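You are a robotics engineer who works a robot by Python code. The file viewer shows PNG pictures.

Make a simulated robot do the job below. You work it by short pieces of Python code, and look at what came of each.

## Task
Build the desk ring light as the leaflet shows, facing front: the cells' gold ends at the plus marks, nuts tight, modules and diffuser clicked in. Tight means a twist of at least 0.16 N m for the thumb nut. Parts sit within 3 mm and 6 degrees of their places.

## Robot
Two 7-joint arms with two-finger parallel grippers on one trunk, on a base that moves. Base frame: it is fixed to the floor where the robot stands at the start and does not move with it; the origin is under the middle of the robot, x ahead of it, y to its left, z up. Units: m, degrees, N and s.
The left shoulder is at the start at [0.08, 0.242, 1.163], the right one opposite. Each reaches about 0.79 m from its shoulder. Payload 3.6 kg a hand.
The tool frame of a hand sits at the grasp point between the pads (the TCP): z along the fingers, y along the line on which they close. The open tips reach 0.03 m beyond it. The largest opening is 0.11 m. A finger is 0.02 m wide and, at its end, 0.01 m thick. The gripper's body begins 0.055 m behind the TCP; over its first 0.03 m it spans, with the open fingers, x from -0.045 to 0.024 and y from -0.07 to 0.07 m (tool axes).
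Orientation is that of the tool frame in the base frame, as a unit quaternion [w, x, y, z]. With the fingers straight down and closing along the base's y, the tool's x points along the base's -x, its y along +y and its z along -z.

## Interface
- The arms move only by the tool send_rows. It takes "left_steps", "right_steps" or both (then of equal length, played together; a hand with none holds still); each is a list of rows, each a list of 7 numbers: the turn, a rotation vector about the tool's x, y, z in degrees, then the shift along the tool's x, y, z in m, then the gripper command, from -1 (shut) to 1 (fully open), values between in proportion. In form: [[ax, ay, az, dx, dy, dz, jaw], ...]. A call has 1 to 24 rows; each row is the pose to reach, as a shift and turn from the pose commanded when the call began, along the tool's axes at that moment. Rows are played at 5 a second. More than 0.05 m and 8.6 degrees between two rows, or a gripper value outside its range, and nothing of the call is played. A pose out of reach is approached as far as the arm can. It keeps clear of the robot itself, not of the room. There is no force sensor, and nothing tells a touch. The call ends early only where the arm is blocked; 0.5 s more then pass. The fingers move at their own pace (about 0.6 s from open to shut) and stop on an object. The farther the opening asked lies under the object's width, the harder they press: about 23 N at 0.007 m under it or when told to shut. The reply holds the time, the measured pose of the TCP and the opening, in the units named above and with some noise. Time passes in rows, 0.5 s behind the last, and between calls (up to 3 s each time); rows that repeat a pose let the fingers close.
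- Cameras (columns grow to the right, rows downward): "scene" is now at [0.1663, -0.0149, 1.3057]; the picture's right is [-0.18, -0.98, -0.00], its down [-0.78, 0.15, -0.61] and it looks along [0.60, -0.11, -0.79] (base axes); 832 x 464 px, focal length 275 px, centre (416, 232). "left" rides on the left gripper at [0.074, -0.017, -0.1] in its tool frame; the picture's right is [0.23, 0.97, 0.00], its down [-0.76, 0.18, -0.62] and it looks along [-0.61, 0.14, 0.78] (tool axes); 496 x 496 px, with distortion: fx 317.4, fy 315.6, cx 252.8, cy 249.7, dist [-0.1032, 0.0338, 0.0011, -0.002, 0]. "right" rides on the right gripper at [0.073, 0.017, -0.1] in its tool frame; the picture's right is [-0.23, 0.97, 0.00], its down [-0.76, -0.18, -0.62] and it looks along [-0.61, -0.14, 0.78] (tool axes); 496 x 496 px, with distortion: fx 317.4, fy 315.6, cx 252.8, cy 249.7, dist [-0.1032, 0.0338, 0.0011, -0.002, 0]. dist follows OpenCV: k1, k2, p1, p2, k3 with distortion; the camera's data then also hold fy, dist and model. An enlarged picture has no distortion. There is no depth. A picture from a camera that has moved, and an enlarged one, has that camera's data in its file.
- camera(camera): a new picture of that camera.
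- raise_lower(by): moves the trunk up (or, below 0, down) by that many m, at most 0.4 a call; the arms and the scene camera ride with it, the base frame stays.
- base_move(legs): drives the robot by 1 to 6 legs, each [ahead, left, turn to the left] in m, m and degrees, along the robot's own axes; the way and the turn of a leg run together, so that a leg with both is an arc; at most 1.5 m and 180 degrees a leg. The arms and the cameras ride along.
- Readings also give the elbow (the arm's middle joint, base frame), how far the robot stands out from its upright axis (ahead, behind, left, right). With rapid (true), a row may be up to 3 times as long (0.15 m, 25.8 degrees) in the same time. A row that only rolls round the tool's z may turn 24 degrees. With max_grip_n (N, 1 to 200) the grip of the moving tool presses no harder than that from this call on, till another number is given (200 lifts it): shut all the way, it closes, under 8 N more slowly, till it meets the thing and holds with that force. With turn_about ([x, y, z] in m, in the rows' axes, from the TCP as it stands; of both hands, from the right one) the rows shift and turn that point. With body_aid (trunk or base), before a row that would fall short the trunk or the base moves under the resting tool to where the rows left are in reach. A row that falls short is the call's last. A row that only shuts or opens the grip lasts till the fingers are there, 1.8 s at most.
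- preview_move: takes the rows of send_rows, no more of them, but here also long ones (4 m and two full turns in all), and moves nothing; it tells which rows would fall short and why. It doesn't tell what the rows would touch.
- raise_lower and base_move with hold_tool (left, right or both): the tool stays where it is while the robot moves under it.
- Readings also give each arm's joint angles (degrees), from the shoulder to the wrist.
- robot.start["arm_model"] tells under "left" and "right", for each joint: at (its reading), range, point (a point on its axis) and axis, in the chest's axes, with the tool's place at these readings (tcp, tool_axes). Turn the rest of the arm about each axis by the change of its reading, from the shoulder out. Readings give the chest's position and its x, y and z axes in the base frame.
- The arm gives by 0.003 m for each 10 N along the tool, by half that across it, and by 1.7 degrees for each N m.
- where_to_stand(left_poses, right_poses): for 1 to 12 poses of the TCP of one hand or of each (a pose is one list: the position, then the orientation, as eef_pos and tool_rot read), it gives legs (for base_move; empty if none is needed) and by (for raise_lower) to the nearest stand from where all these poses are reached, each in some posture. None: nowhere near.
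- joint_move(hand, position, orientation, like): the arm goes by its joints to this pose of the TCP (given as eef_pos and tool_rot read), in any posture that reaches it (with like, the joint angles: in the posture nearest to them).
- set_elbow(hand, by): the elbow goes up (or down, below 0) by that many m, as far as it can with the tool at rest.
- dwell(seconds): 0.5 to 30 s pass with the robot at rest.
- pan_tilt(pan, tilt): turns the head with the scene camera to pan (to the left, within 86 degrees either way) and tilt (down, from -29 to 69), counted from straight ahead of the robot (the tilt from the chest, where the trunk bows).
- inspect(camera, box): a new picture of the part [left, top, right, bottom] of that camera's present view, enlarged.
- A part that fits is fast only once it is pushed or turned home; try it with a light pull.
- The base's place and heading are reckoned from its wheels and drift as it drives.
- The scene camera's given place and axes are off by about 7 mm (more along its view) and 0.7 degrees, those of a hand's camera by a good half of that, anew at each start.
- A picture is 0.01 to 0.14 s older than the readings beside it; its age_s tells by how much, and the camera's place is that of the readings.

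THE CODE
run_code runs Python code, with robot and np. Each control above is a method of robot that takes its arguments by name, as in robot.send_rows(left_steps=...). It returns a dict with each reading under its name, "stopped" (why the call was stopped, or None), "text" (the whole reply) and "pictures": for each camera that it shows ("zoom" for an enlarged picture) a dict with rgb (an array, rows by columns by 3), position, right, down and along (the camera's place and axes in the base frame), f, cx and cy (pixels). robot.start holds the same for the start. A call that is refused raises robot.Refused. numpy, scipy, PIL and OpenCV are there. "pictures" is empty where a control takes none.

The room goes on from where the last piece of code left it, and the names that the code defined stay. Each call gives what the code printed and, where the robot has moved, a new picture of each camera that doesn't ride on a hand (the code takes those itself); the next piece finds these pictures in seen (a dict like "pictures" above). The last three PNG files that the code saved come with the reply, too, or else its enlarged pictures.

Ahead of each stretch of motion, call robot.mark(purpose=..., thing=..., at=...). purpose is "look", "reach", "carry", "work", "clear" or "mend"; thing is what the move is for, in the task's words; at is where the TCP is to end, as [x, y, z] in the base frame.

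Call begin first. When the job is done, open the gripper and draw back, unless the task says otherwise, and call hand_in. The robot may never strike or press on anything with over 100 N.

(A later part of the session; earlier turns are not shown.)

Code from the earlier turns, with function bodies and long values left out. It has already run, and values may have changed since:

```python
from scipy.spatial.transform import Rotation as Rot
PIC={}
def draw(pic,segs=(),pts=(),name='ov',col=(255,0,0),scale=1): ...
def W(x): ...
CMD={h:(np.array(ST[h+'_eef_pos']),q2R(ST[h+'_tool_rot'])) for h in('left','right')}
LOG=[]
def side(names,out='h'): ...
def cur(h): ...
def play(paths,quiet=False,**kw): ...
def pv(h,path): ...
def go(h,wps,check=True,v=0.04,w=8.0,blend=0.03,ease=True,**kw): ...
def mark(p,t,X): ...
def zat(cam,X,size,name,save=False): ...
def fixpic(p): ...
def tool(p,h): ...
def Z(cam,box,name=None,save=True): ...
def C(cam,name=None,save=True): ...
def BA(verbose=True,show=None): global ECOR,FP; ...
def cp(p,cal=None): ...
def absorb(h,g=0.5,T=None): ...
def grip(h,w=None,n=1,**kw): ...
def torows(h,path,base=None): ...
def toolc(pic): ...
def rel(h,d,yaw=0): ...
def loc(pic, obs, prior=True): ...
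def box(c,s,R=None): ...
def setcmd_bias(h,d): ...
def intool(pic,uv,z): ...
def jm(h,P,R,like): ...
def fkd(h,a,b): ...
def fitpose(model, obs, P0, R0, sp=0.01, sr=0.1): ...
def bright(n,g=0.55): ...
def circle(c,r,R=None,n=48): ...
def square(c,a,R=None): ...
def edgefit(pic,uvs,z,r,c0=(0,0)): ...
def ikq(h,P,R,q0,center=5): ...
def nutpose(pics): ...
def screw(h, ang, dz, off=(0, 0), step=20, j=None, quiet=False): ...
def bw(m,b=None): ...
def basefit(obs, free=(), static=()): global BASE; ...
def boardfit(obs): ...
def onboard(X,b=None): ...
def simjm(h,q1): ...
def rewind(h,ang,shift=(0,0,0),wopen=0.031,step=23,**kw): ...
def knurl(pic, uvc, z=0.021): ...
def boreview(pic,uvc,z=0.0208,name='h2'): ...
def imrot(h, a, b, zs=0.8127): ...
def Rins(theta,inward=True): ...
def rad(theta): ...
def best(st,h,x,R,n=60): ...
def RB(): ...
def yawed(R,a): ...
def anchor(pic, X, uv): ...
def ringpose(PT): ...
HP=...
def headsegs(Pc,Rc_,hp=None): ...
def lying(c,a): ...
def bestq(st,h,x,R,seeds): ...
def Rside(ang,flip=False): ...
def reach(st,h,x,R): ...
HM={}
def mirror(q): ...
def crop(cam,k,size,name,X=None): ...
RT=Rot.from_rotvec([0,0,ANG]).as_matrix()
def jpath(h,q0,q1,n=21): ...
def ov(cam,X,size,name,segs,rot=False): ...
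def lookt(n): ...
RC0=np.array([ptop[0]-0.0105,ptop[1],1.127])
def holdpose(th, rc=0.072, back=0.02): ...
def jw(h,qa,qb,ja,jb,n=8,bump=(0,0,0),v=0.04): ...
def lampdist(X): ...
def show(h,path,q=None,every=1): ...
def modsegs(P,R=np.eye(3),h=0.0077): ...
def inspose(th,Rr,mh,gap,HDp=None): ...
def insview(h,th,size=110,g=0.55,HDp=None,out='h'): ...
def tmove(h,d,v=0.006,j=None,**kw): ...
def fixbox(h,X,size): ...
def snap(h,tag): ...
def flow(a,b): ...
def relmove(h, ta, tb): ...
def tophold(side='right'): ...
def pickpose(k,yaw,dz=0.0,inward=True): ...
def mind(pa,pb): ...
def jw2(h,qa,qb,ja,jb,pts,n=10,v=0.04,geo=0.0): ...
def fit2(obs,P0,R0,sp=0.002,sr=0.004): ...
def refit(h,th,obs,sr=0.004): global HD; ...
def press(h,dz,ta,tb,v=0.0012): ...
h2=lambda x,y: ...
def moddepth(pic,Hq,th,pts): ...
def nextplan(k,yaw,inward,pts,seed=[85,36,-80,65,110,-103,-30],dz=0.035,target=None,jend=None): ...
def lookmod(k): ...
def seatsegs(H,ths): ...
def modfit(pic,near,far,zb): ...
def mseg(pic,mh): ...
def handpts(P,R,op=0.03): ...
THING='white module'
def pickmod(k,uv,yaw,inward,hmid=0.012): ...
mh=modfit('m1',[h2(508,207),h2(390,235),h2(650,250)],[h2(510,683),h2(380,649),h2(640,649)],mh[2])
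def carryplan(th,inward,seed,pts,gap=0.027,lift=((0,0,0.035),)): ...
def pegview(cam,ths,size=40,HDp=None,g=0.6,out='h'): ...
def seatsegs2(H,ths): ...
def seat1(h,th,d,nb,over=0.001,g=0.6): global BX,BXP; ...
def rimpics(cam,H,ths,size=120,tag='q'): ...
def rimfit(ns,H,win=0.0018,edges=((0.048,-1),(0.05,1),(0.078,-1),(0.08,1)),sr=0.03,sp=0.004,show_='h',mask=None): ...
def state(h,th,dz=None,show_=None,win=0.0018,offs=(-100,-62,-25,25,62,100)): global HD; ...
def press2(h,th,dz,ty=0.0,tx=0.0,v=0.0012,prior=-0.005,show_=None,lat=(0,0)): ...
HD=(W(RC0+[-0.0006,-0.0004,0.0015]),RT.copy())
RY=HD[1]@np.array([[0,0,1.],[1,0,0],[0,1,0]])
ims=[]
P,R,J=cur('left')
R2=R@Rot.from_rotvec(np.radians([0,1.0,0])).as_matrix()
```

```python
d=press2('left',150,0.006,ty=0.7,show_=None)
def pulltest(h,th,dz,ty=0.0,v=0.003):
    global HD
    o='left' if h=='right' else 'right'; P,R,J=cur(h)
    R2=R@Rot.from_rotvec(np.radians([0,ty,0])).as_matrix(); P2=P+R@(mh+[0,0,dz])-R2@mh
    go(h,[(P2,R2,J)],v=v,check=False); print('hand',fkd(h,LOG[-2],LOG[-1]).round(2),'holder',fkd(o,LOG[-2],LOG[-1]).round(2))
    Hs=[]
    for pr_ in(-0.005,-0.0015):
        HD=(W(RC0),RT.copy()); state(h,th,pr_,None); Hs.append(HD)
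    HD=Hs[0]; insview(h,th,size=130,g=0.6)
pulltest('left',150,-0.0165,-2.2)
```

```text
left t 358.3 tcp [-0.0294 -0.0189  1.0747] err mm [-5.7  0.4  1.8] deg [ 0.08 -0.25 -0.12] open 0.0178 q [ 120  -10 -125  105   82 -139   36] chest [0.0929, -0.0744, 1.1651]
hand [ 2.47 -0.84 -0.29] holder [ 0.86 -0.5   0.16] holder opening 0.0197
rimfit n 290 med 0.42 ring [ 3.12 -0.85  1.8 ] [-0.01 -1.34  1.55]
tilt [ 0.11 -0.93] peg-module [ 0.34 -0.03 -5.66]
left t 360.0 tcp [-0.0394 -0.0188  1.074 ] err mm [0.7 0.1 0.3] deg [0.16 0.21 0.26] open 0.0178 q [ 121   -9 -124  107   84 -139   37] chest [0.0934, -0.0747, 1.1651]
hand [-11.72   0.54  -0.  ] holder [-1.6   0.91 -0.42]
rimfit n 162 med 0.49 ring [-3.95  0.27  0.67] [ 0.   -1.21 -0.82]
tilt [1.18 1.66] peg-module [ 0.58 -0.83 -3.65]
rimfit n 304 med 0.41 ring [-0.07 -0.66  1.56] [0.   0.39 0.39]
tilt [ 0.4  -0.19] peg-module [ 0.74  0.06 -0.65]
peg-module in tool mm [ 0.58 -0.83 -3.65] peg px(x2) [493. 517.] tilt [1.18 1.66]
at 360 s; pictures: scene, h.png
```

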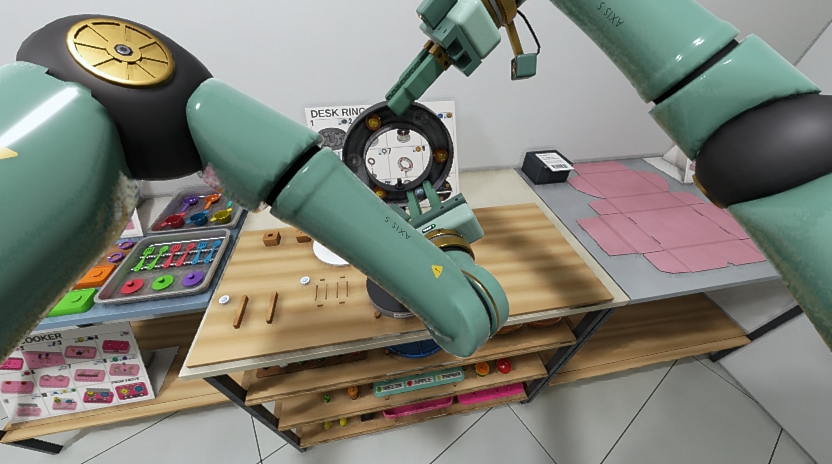

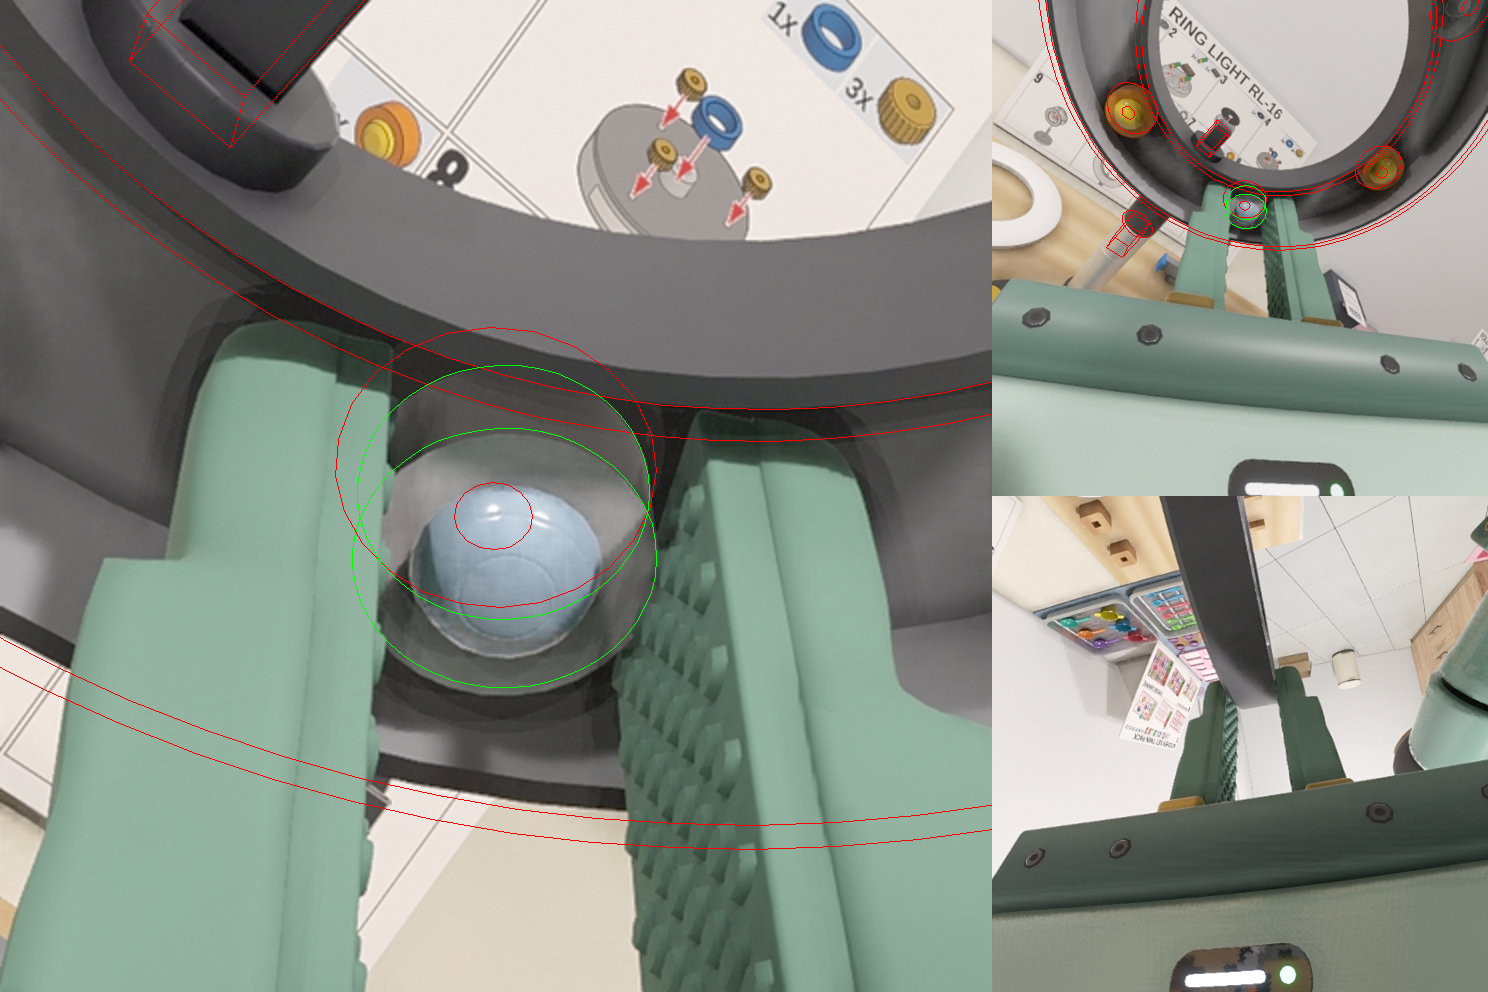

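```python
mh[2]-=0.0005
P,R,J=cur('left'); R2=R@Rot.from_rotvec(np.radians([0,0.5,0])).as_matrix()
go('left',[(P+R@[0,0,-0.004],R,J,0.003),(P+R@(mh+[0.0003,0,-0.028])-R2@mh,R2,J,0.008)],check=False,blend=0.001)
HD=(W(RC0+[-0.0005,-0.0004,0.001]),RT.copy())
d=state('left',150,None,None,win=0.0022)
insview('left',150,size=110,g=0.6)
```

```text
left t 361.5 tcp [-0.0681 -0.0182  1.0735] err mm [ 0.   0.5 -0.4] deg [-0.12  0.17 -0.04] open 0.0178 q [ 125  -13 -125  111   94 -144   46] chest [0.0929, -0.074, 1.1635]
rimfit n 380 med 0.5 ring [-0.6  -0.34  0.78] [-0.    0.33  0.46]
tilt [ 0.1  -0.49] peg-module [-0.14  0.36 27.54]
peg-module in tool mm [-0.14  0.36 27.54] peg px(x2) [497. 403.] tilt [ 0.1  -0.49]
at 362 s; pictures: scene, h.png
```

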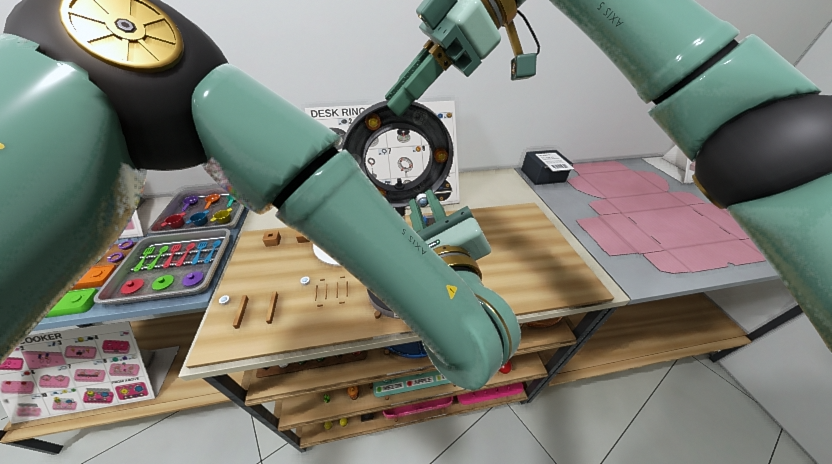

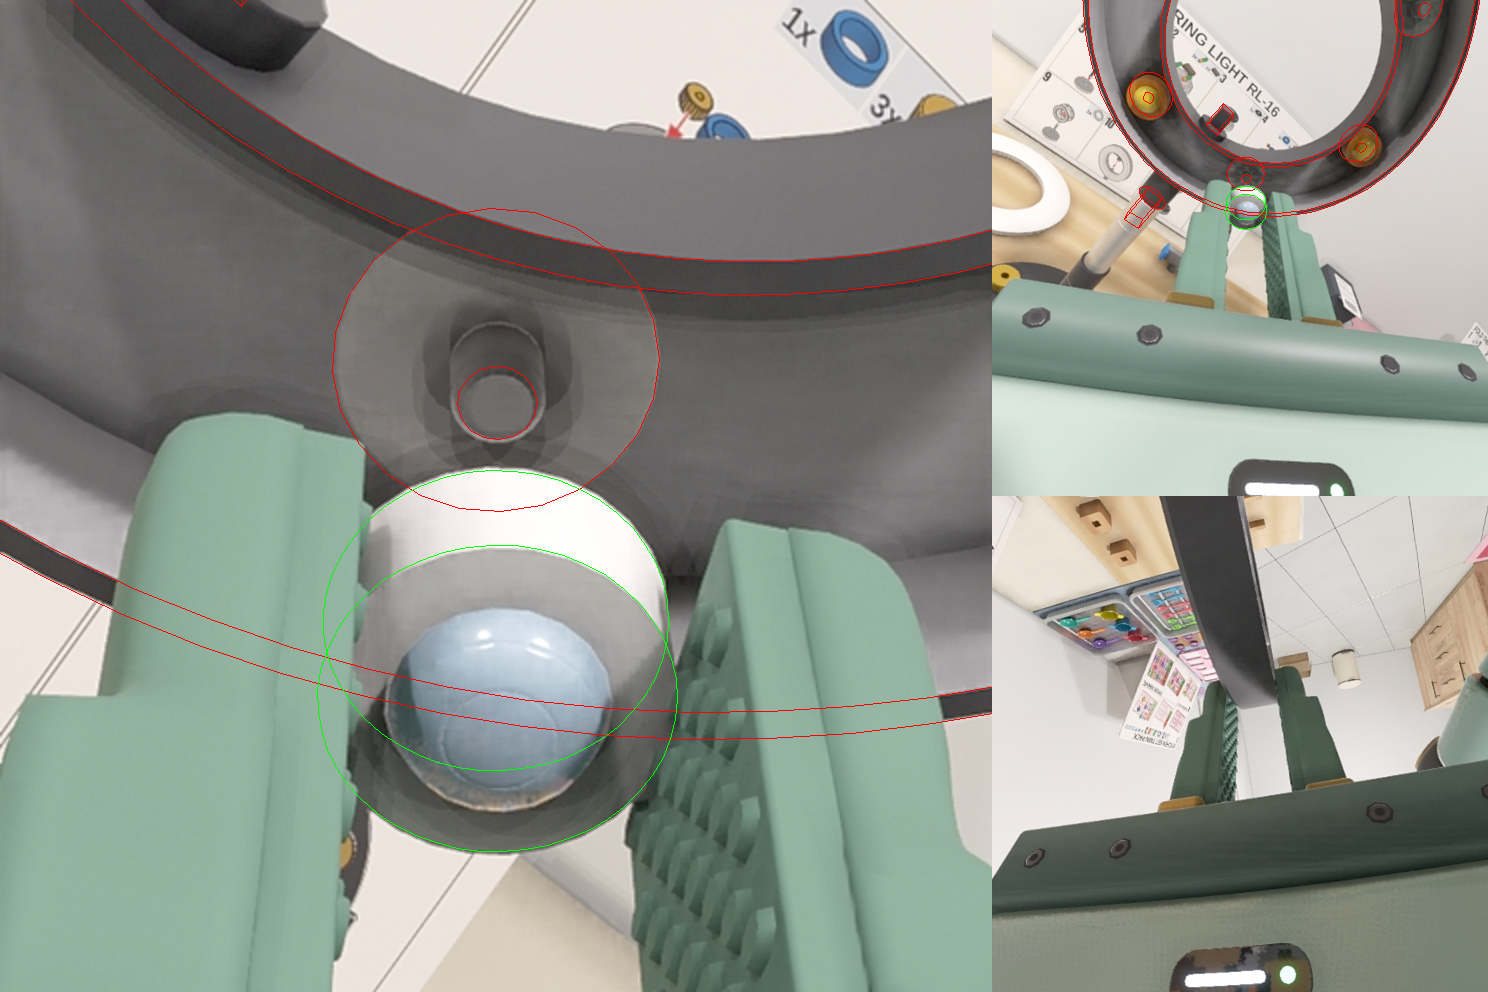

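```python
P,R,J=cur('left'); R2=R@Rot.from_rotvec(np.radians([0,1.0,0])).as_matrix()
go('left',[(P+R@[0.0002,0.0002,0.026],R,J,0.007),(P+R@[0.0002,0.0002,0.033],R,J,0.0015),(P+R@(mh+[0.0002,0.0,0.0405])-R2@mh,R2,J,0.0012)],check=False,blend=0.0003)
print(fkd('left',LOG[-2],LOG[-1]),fkd('right',LOG[-2],LOG[-1]))
d=state('left',150,-0.005,None)
d=press2('left',150,-0.0078,ty=-1.0,v=0.002,prior=-0.0047,show_='h2')
insview('left',150,size=130,g=0.6)
```

```text
left t 364.8 tcp [-0.0304 -0.0184  1.0745] err mm [-2.8  0.6  1. ] deg [-0.09  0.27 -0.25] open 0.0178 q [ 120   -9 -125  105   81 -138   35] chest [0.0919, -0.073, 1.167]
[38.8881 -0.7145 -3.6545] [ 2.011  -0.8085 -3.9615]
rimfit n 288 med 0.41 ring [ 2.41 -0.83  1.61] [ 0.01 -1.23  0.79]
tilt [ 0.79 -0.09] peg-module [ 0.26 -0.02 -5.24]
left t 366.1 tcp [-0.0353 -0.0174  1.0739] err mm [ 0.1  1.3 -0. ] deg [0.06 0.2  0.3 ] open 0.0178 q [ 120   -9 -124  106   82 -139   36] chest [0.0921, -0.0731, 1.167]
hand [-5.56  0.42 -0.49] holder [-0.94  0.19  0.2 ] holder opening 0.0195
rimfit n 289 med 0.4 ring [-0.65  0.56  1.24] [-0.    0.3   0.61]
tilt [ 0.02 -0.4 ] peg-module [ 0.33  0.06 -5.25]
peg-module in tool mm [ 0.33  0.06 -5.25] peg px(x2) [499. 525.] tilt [ 0.02 -0.4 ]
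at 366 s; pictures: scene, h2.png, h.png
```

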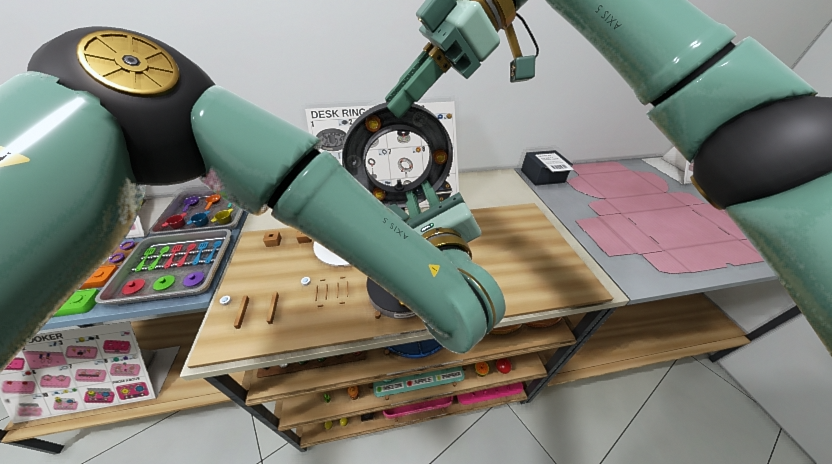

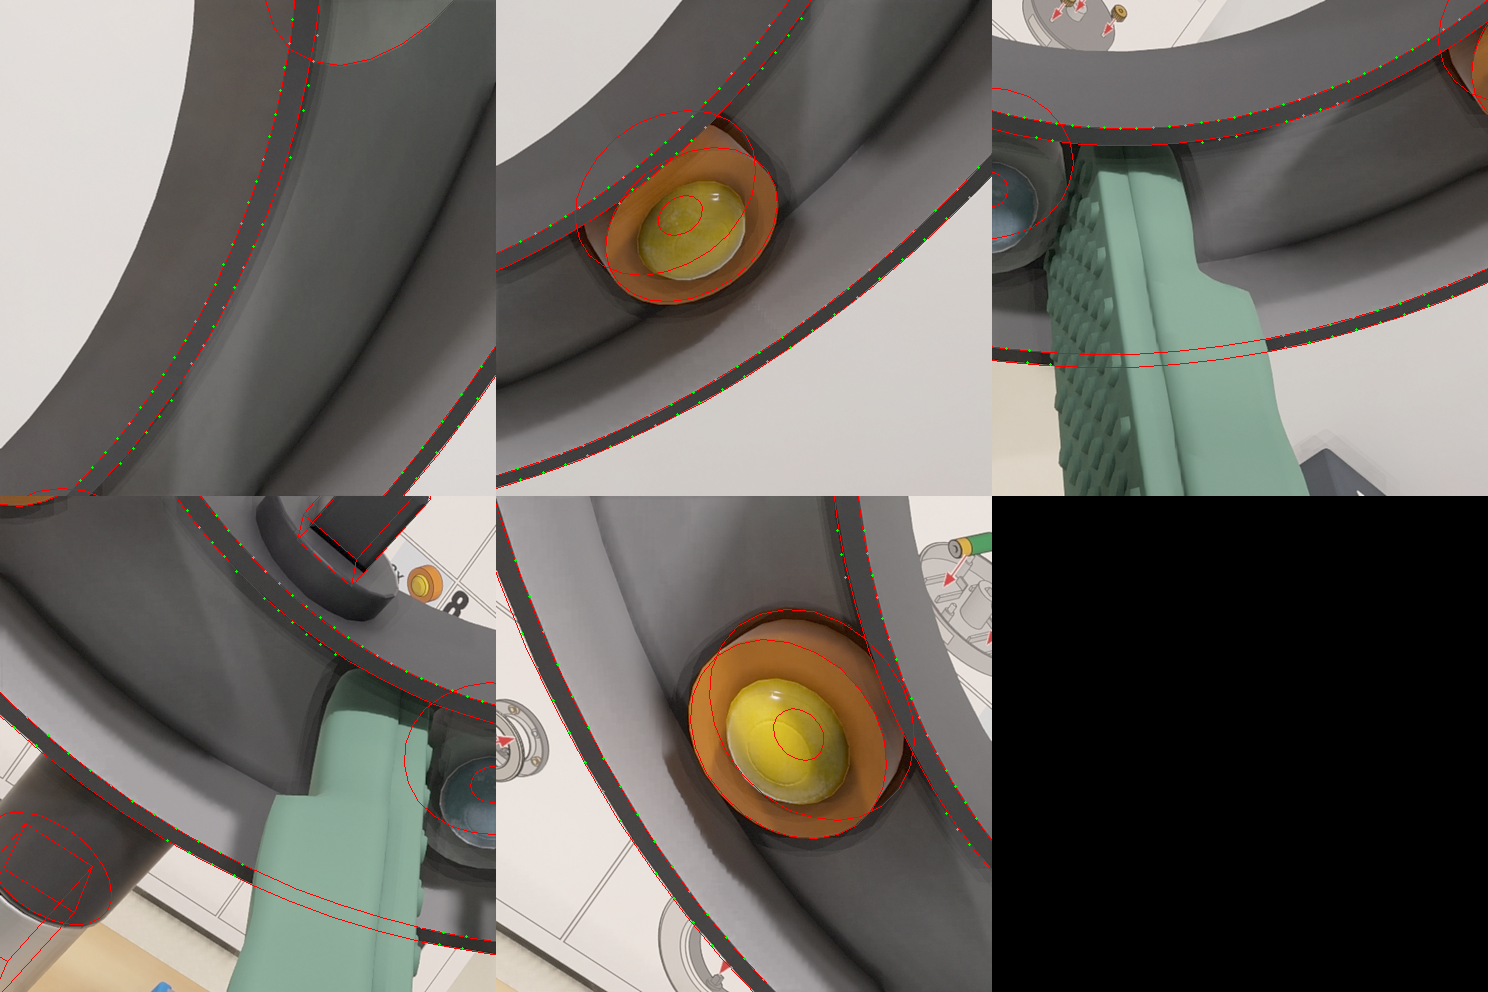

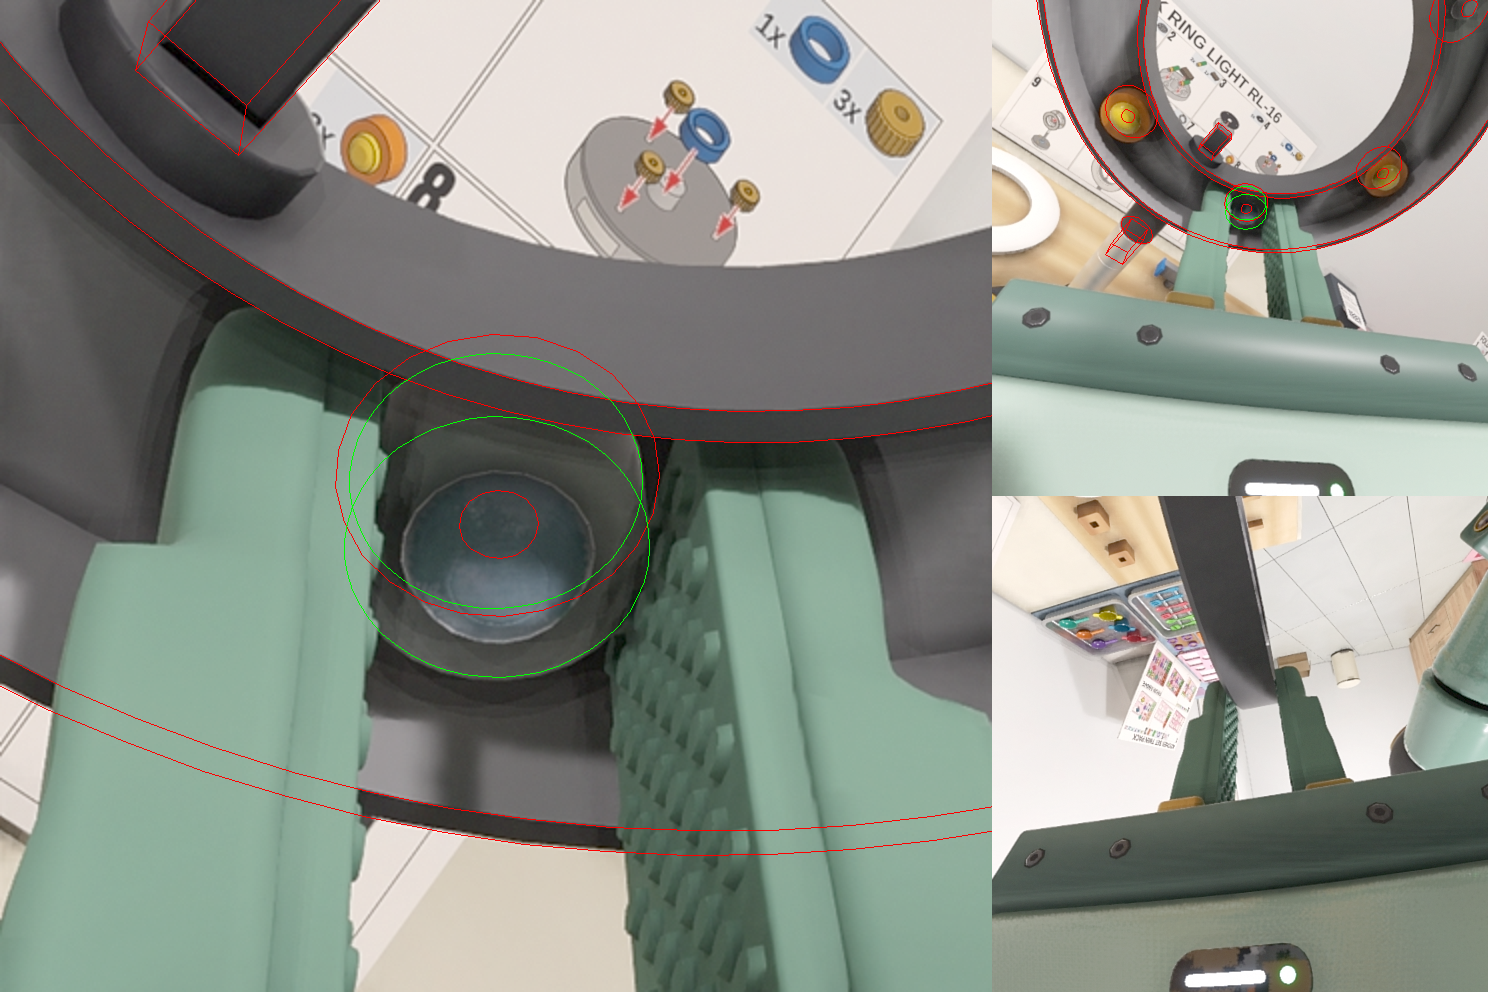

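```python
d=press2('left',150,-0.002,ty=-0.4,v=0.001,prior=-0.0045,show_='h2')
```

```text
left t 366.9 tcp [-0.0353 -0.0164  1.0733] err mm [ 2.1  2.2 -0.8] deg [ 0.1  -0.01  0.03] open 0.0178 q [ 120   -9 -124  107   82 -139   36] chest [0.0922, -0.073, 1.167]
hand [-1.   -0.23  0.73] holder [-0.16 -0.22 -0.51] holder opening 0.0193
rimfit n 296 med 0.38 ring [-0.51  1.23  1.22] [-0.    0.72  0.25]
tilt [-0.11 -0.51] peg-module [ 0.33  0.03 -5.25]
at 367 s; pictures: scene, h2.png
```

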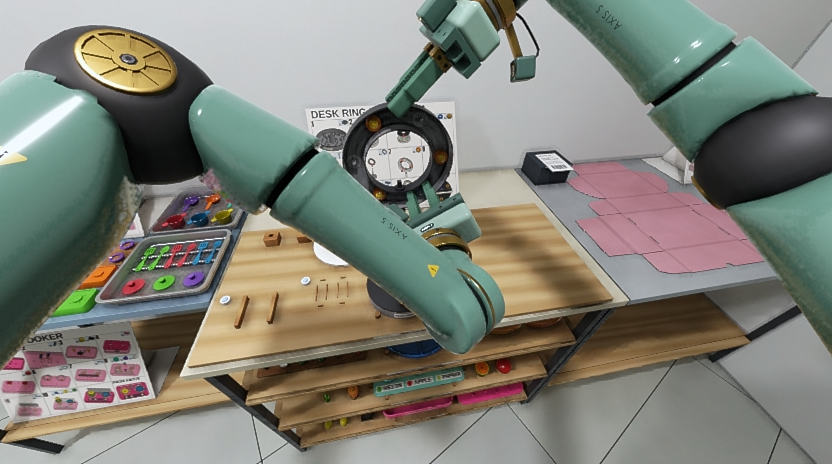

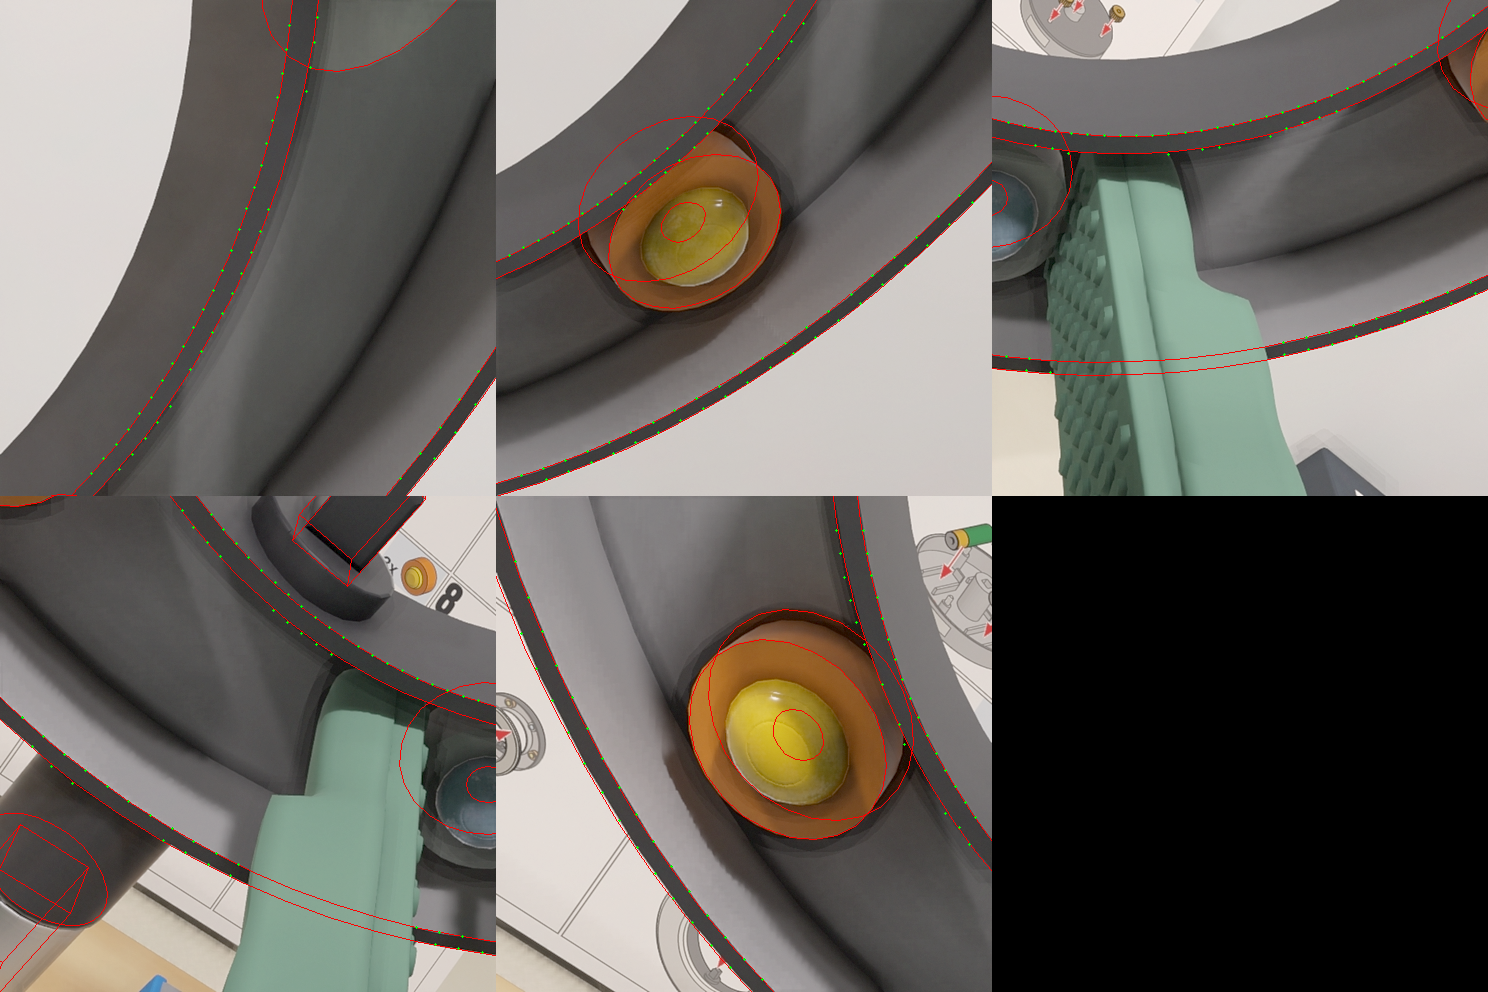

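```python
d=press2('left',150,-0.0013,ty=-0.2,v=0.001,prior=-0.0048,show_='h2')
if d[2]<-0.005 and abs(d[0])<0.0005 and abs(np.degrees(HD[1][:,0]@CMD['left'][1][:,1]))<1.0:
    d=press2('left',150,-0.0012,ty=-0.2,v=0.001,prior=-0.0048,show_='h2')
```

```text
left t 367.6 tcp [-0.0397 -0.0183  1.0746] err mm [-1.   0.3  0.4] deg [ 0.1  -0.23 -0.02] open 0.0173 q [ 120   -9 -124  107   83 -139   36] chest [0.0919, -0.0731, 1.167]
hand [-2.51  0.06 -0.05] holder [ 0.44 -0.1   0.49] holder opening 0.0193
rimfit n 301 med 0.39 ring [-0.89 -0.49  1.91] [-0.    0.45  0.18]
tilt [ 0.05 -0.49] peg-module [-0.25  0.01 -1.98]
at 368 s; pictures: scene, h2.png
```

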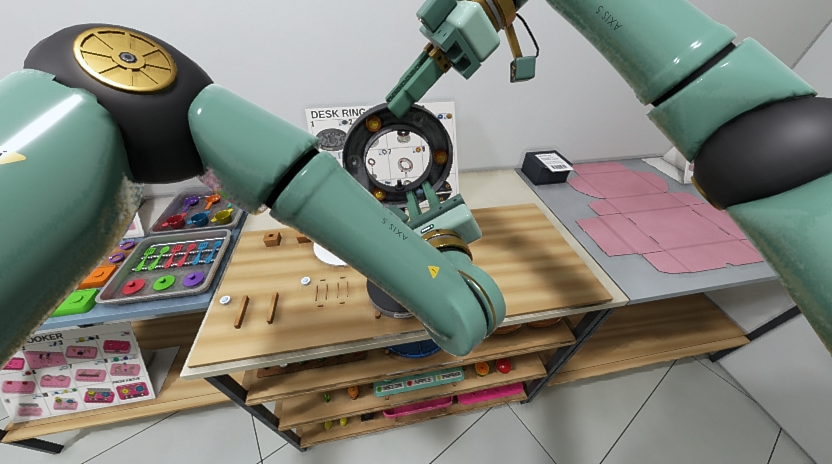

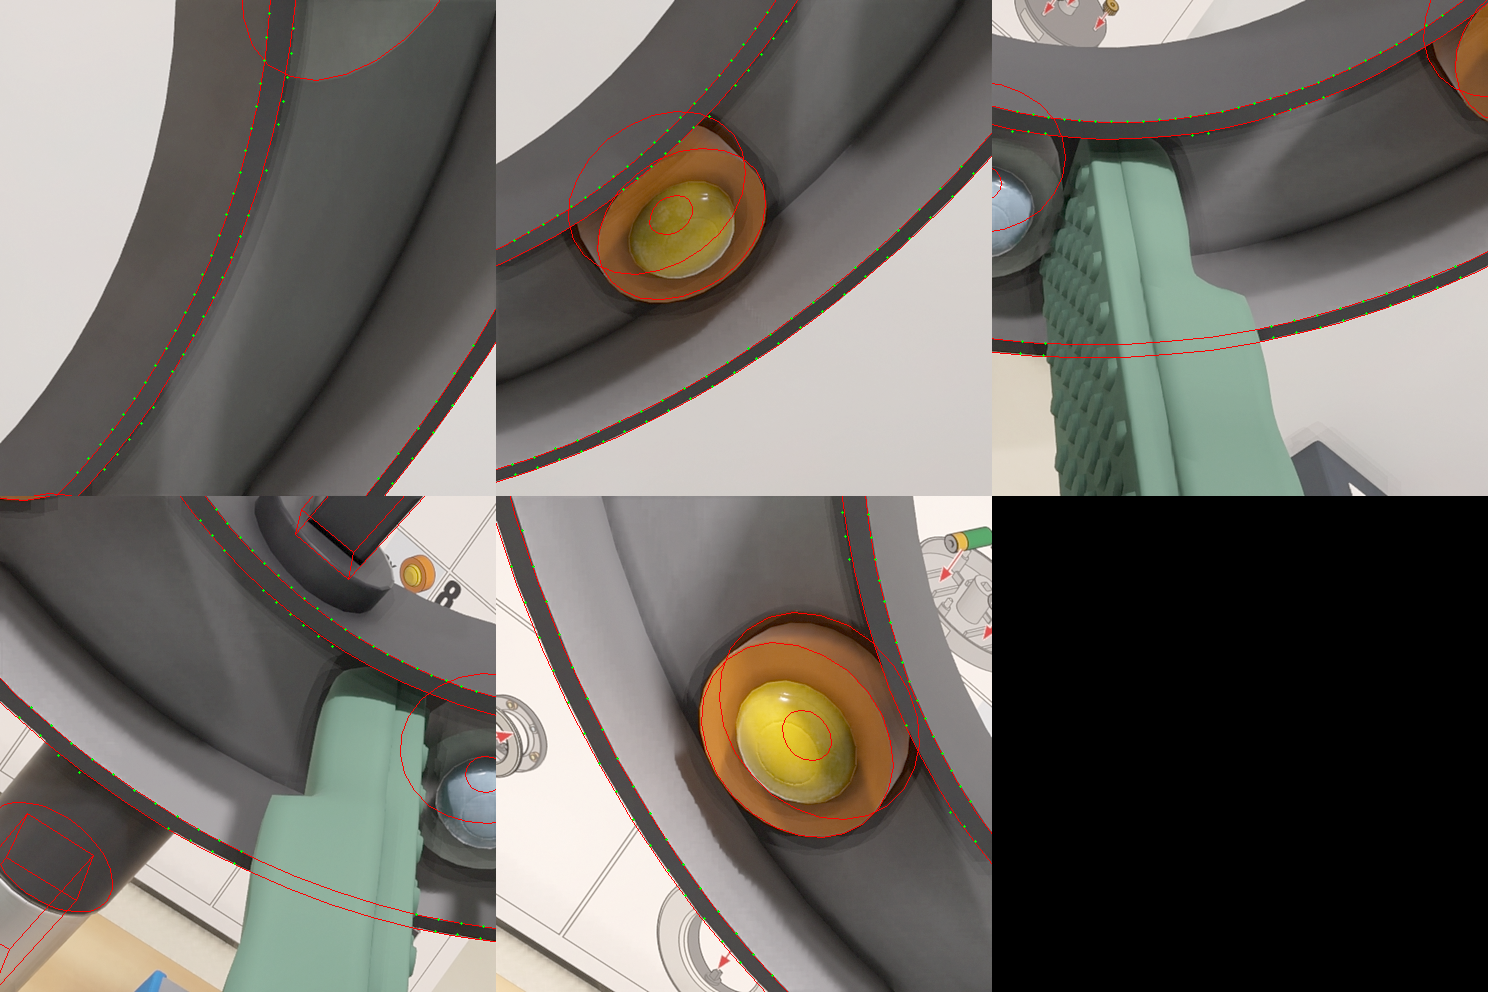

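```python
P,R,J=cur('left'); R2=R@Rot.from_rotvec(np.radians([0,0.6,0])).as_matrix()
go('left',[(P+R@[0,0,-0.004],R,J,0.003),(P+R@(mh+[0,0,-0.014])-R2@mh,R2,J,0.006)],check=False,blend=0.001)
d=state('left',150,None,None,win=0.0022)
insview('left',150,size=110,g=0.6)
```

```text
left t 368.6 tcp [-0.0517 -0.0189  1.0736] err mm [ 1.  -0.3 -0.5] deg [ 0.1   0.33 -0.17] open 0.0173 q [ 121  -10 -124  109   88 -142   41] chest [0.092, -0.0731, 1.167]
rimfit n 350 med 0.48 ring [-0.42 -1.06  0.79] [-0.    0.48  0.3 ]
tilt [ 0.15 -0.48] peg-module [ 0.33  0.24 11.69]
peg-module in tool mm [ 0.33  0.24 11.69] peg px(x2) [500. 447.] tilt [ 0.15 -0.48]
at 369 s; pictures: scene, h.png
```

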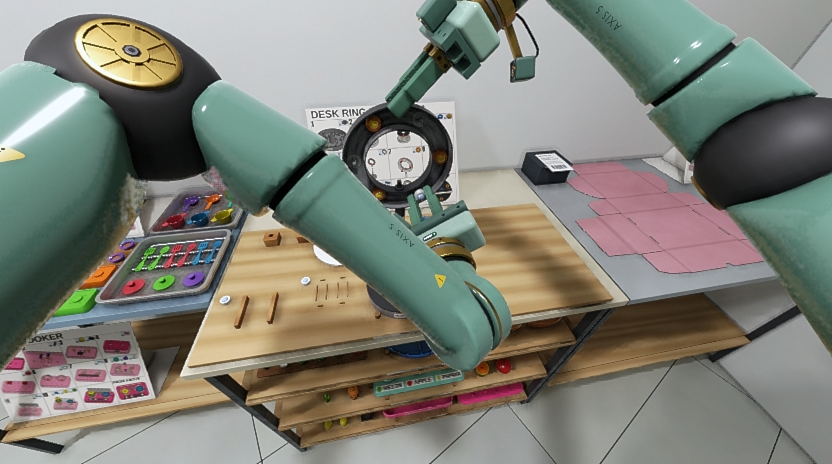

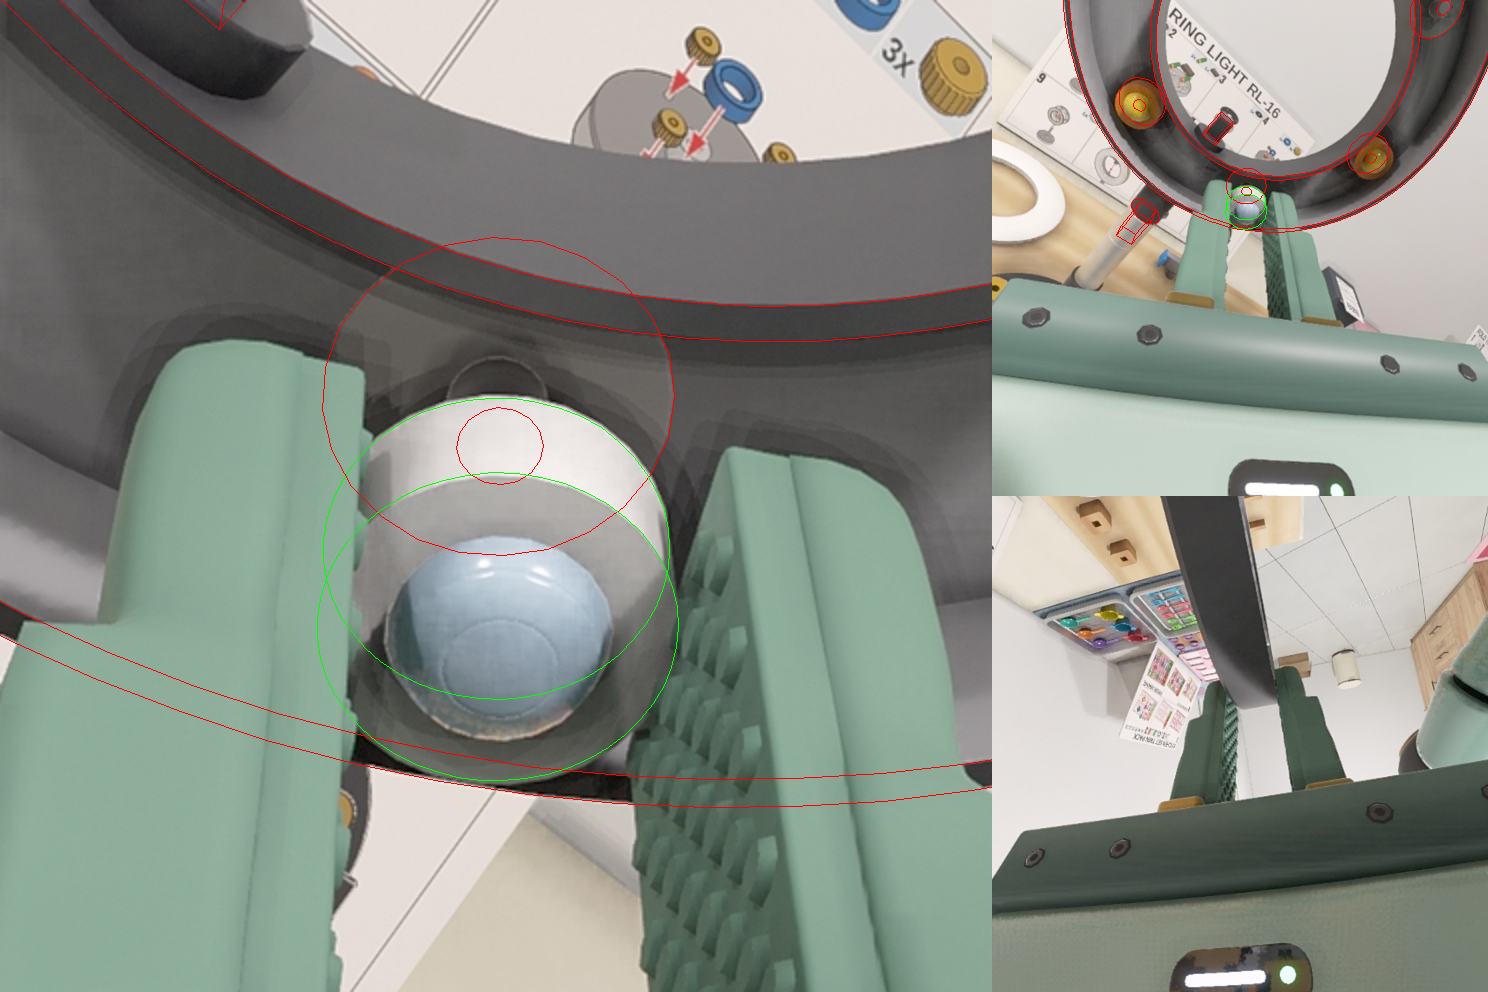

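```python
P,R,J=cur('left'); R2=R@Rot.from_rotvec(np.radians([0,1.0,0])).as_matrix()
go('left',[(P+R@[0.0001,0.0001,0.0102],R,J,0.004),(P+R@[0.0001,0.0001,0.0172],R,J,0.0015),(P+R@(mh+[0.0001,0.0,0.0252])-R2@mh,R2,J,0.0012)],check=False,blend=0.0003)
print(fkd('left',LOG[-2],LOG[-1]),fkd('right',LOG[-2],LOG[-1]))
d=state('left',150,-0.005,None)
d=press2('left',150,-0.0093,ty=-1.3,v=0.002,prior=-0.0047,show_='h2')
```

```text
left t 371.8 tcp [-0.0303 -0.0197  1.0734] err mm [-2.8 -0.8 -0.2] deg [ 0.13 -0.06  0.01] open 0.0176 q [ 120   -9 -125  105   82 -139   36] chest [0.0919, -0.073, 1.167]
[22.3444 -1.5974  0.6557] [ 0.9355 -0.4192 -0.0492]
rimfit n 283 med 0.33 ring [ 2.53 -1.02  1.01] [ 0.   -1.29  0.78]
tilt [ 0.47 -0.02] peg-module [ 0.35 -0.1  -5.29]
left t 373.3 tcp [-0.0363 -0.0182  1.0738] err mm [ 0.5  0.4 -0.4] deg [ 0.21 -0.01 -0.07] open 0.0174 q [ 120   -9 -124  107   82 -139   36] chest [0.0922, -0.0731, 1.167]
hand [-6.33  1.33  0.73] holder [-1.08  0.91 -0.34] holder opening 0.0195
rimfit n 292 med 0.36 ring [-0.88 -0.57  1.34] [-0.    0.75  0.17]
tilt [-0.25 -0.51] peg-module [ 0.33  0.08 -5.27]
at 373 s; pictures: scene, h2.png
```

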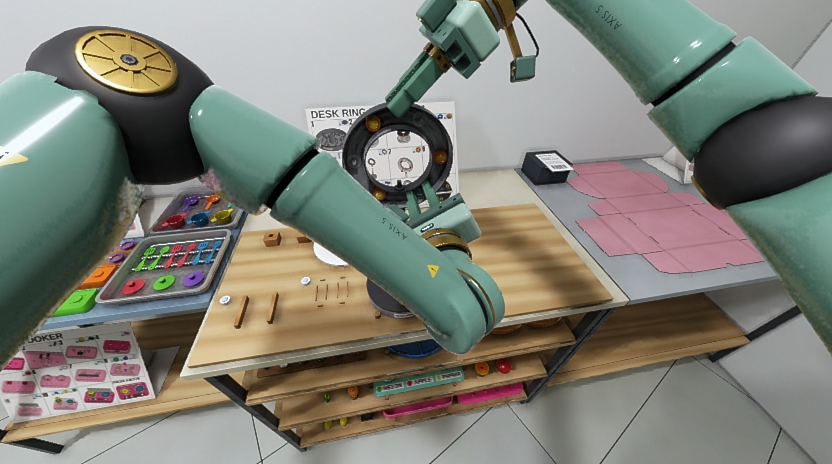

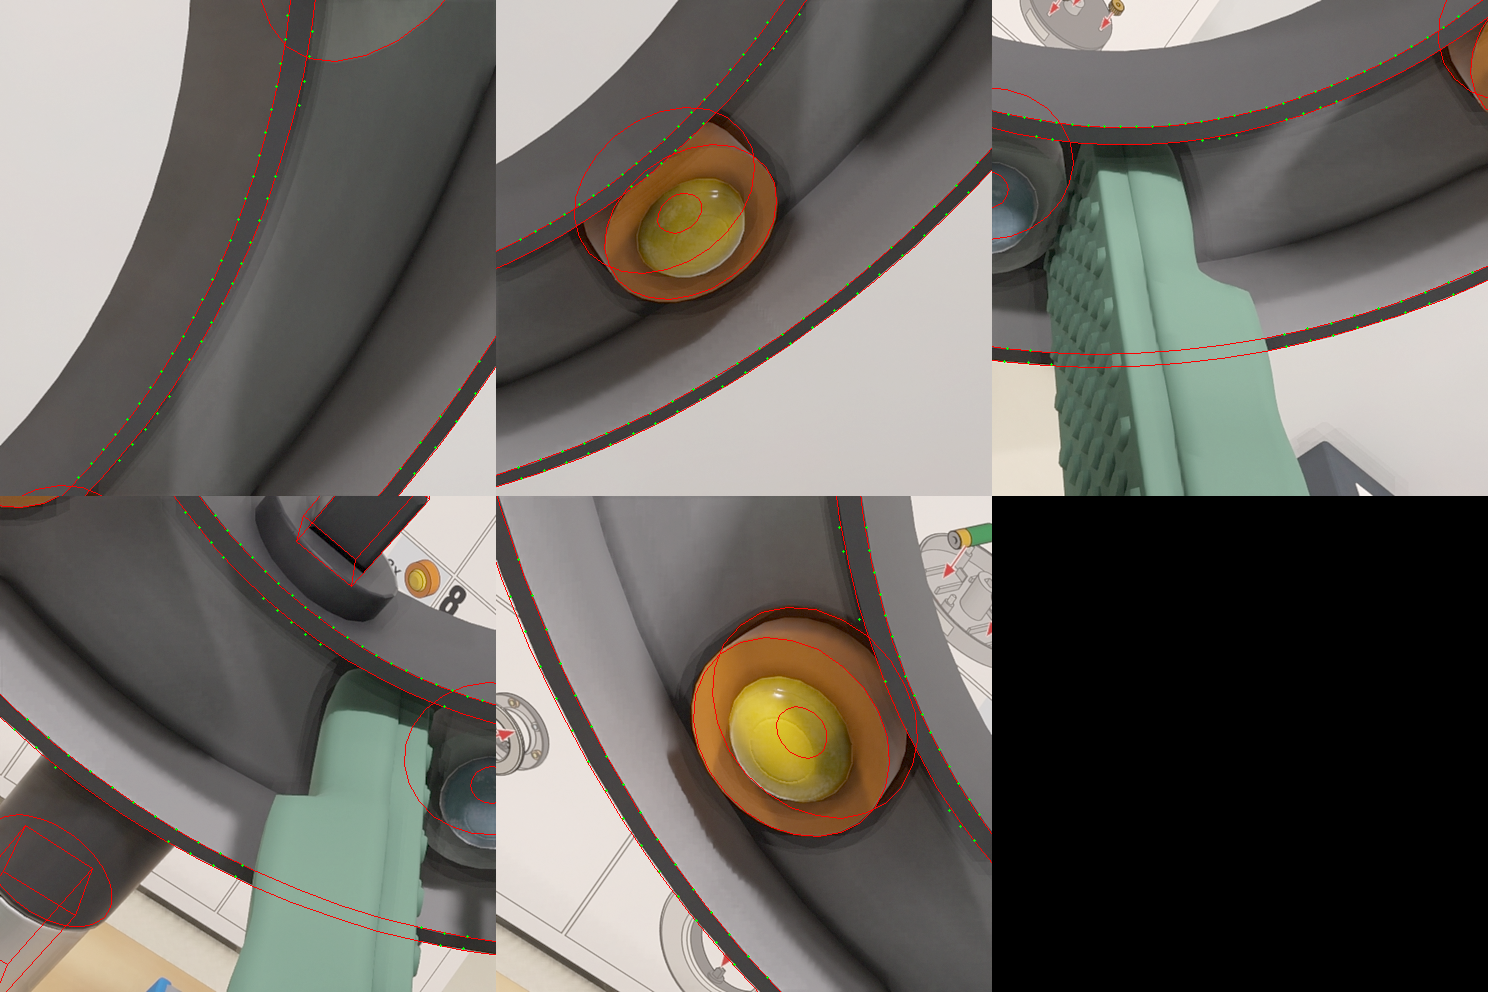

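```python
FIT=[90,330,210,150]
pl=nextplan('w2',-85,False,[(-0.085,0.085,1.05),(-0.055,0.18,1.005),(0.005,0.225,0.95)],seed=[90,33,-92,75,110,-100,-5],dz=0.03)
```

```text
[ 122.  -13. -123.  111.   95. -148.   48.] [  91.   37.  -91.   80.  115. -100.   -1.] True
0 [-0.037 -0.019  1.074] z [ 1. -0. -0.] op 21.5 lamp 0 low 1.0 [ 120   -9 -124  106   82 -139   36] 
2 [-0.054 -0.019  1.074] z [ 1. -0. -0.] op 21.5 lamp 7 low 1.001 [ 121  -11 -124  109   88 -143   41] 
4 [-0.079  0.014  1.068] z [ 0.99  0.1  -0.12] op 22.2 lamp 28 low 1.0 [ 126  -11 -122  115  105 -146   52] 
6 [-0.085  0.07   1.054] z [ 0.91  0.25 -0.34] op 23.5 lamp 30 low 1.002 [ 127   -2 -119  120  114 -140   53] 
8 [-0.078  0.126  1.034] z [ 0.76  0.35 -0.55] op 24.8 lamp 54 low 1.0 [ 123   11 -116  124  115 -135   48] 
10 [-0.056  0.177  1.006] z [ 0.57  0.37 -0.73] op 26.2 lamp 38 low 0.97 [ 115   26 -110  122  113 -130   37] 
12 [-0.021  0.211  0.974] z [ 0.36  0.33 -0.87] op 27.6 lamp 37 low 0.938 [ 106   36 -102  112  111 -122   22] 
14 [0.014 0.227 0.939] z [ 0.16  0.21 -0.96] op 29.1 lamp 41 low 0.905 [  98   38  -95   97  112 -113   10] 
16 [0.043 0.226 0.902] z [ 0.02  0.04 -1.  ] op 30.7 lamp 79 low 0.871 [  91   37  -90   83  114 -103    1] 
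18 [0.049 0.225 0.874] z [ 0. -0. -1.] op 31.0 lamp 95 low 0.844 [ 87  36 -89  79 112 -99  -2] 
19 every row is in reach
[95, 100, 106, 108, 109, 106, 97, 99, 107, 121, 112, 103, 97, 107, 127, 147, 169, 185, 191]
at 373 s; pictures: scene
```

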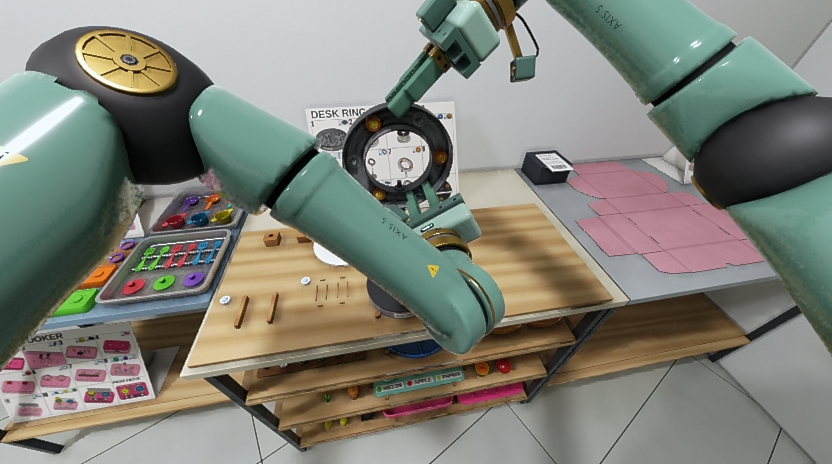

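```python
pl=nextplan('w2',-85,False,[(-0.09,0.085,1.05),(-0.06,0.19,1.005),(0.003,0.235,0.95)],seed=[90,33,-92,75,110,-100,-5],dz=0.03)
mark('reach',THING,pickpose('w2',-85,0,False)[0])
play({'left':pl})
im=lookmod('w2'); HD=(W(RC0+[0,0,0.0005]),RT.copy())
ns=rimpics('scene',HD,(30,90,150,210,270,330),size=45); HD=rimfit(ns,HD,show_=None)
ims=[im,C('left')['rgb']]
side(ims,'h')
pegview('scene',(330,90,210,150),out='h2')
```

```text
[ 122.  -13. -123.  111.   95. -148.   48.] [  91.   37.  -91.   80.  115. -100.   -1.] True
0 [-0.037 -0.019  1.074] z [ 1. -0. -0.] op 21.5 lamp 0 low 1.0 [ 120   -9 -124  106   82 -139   36] 
2 [-0.054 -0.019  1.074] z [ 1. -0. -0.] op 21.5 lamp 7 low 1.001 [ 121  -11 -124  109   88 -143   41] 
4 [-0.081  0.013  1.068] z [ 0.99  0.1  -0.12] op 22.2 lamp 30 low 1.0 [ 126  -11 -122  115  105 -146   52] 
6 [-0.089  0.069  1.054] z [ 0.91  0.25 -0.34] op 23.5 lamp 35 low 1.002 [ 127   -3 -119  121  115 -141   54] 
8 [-0.083  0.13   1.034] z [ 0.76  0.35 -0.55] op 24.8 lamp 60 low 1.0 [ 124   11 -116  125  116 -135   49] 
10 [-0.061  0.187  1.006] z [ 0.57  0.37 -0.73] op 26.2 lamp 46 low 0.97 [ 116   27 -111  124  113 -130   38] 
12 [-0.025  0.223  0.974] z [ 0.36  0.33 -0.87] op 27.6 lamp 47 low 0.938 [ 106   38 -102  114  111 -122   22] 
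14 [0.013 0.235 0.939] z [ 0.16  0.21 -0.96] op 29.1 lamp 49 low 0.905 [  98   40  -95   98  112 -113    9] 
16 [0.043 0.227 0.902] z [ 0.02  0.04 -1.  ] op 30.7 lamp 81 low 0.871 [  91   38  -90   83  114 -103    1] 
18 [0.049 0.225 0.874] z [ 0. -0. -1.] op 31.0 lamp 95 low 0.844 [ 87  36 -89  79 112 -99  -2] 
19 every row is in reach
[95, 100, 106, 108, 109, 108, 101, 103, 112, 128, 121, 113, 108, 117, 134, 152, 171, 185, 191]
left t 377.7 tcp [0.0482 0.2249 0.8761] err mm [-0.4  0.4  1.9] deg [-0.03  0.16 -0.16] open 0.0304 q [ 88  37 -90  79 112 -98  -3] chest [0.0923, -0.074, 1.1689]
[[244.0111 252.9286]]
rimfit n 823 med 0.67 ring [-1.86 -0.51  1.63] [-0.    0.22  0.2 ]
m330 [416.  234.1] [410.6 206.4]
m90 [417.2 226.7] [400.9 196.9]
m210 [414.  236.4] [408.5 202.2]
m150 [415.1 227.5] [403.4 194.5]
at 378 s; pictures: scene, h.png, h2.png
```

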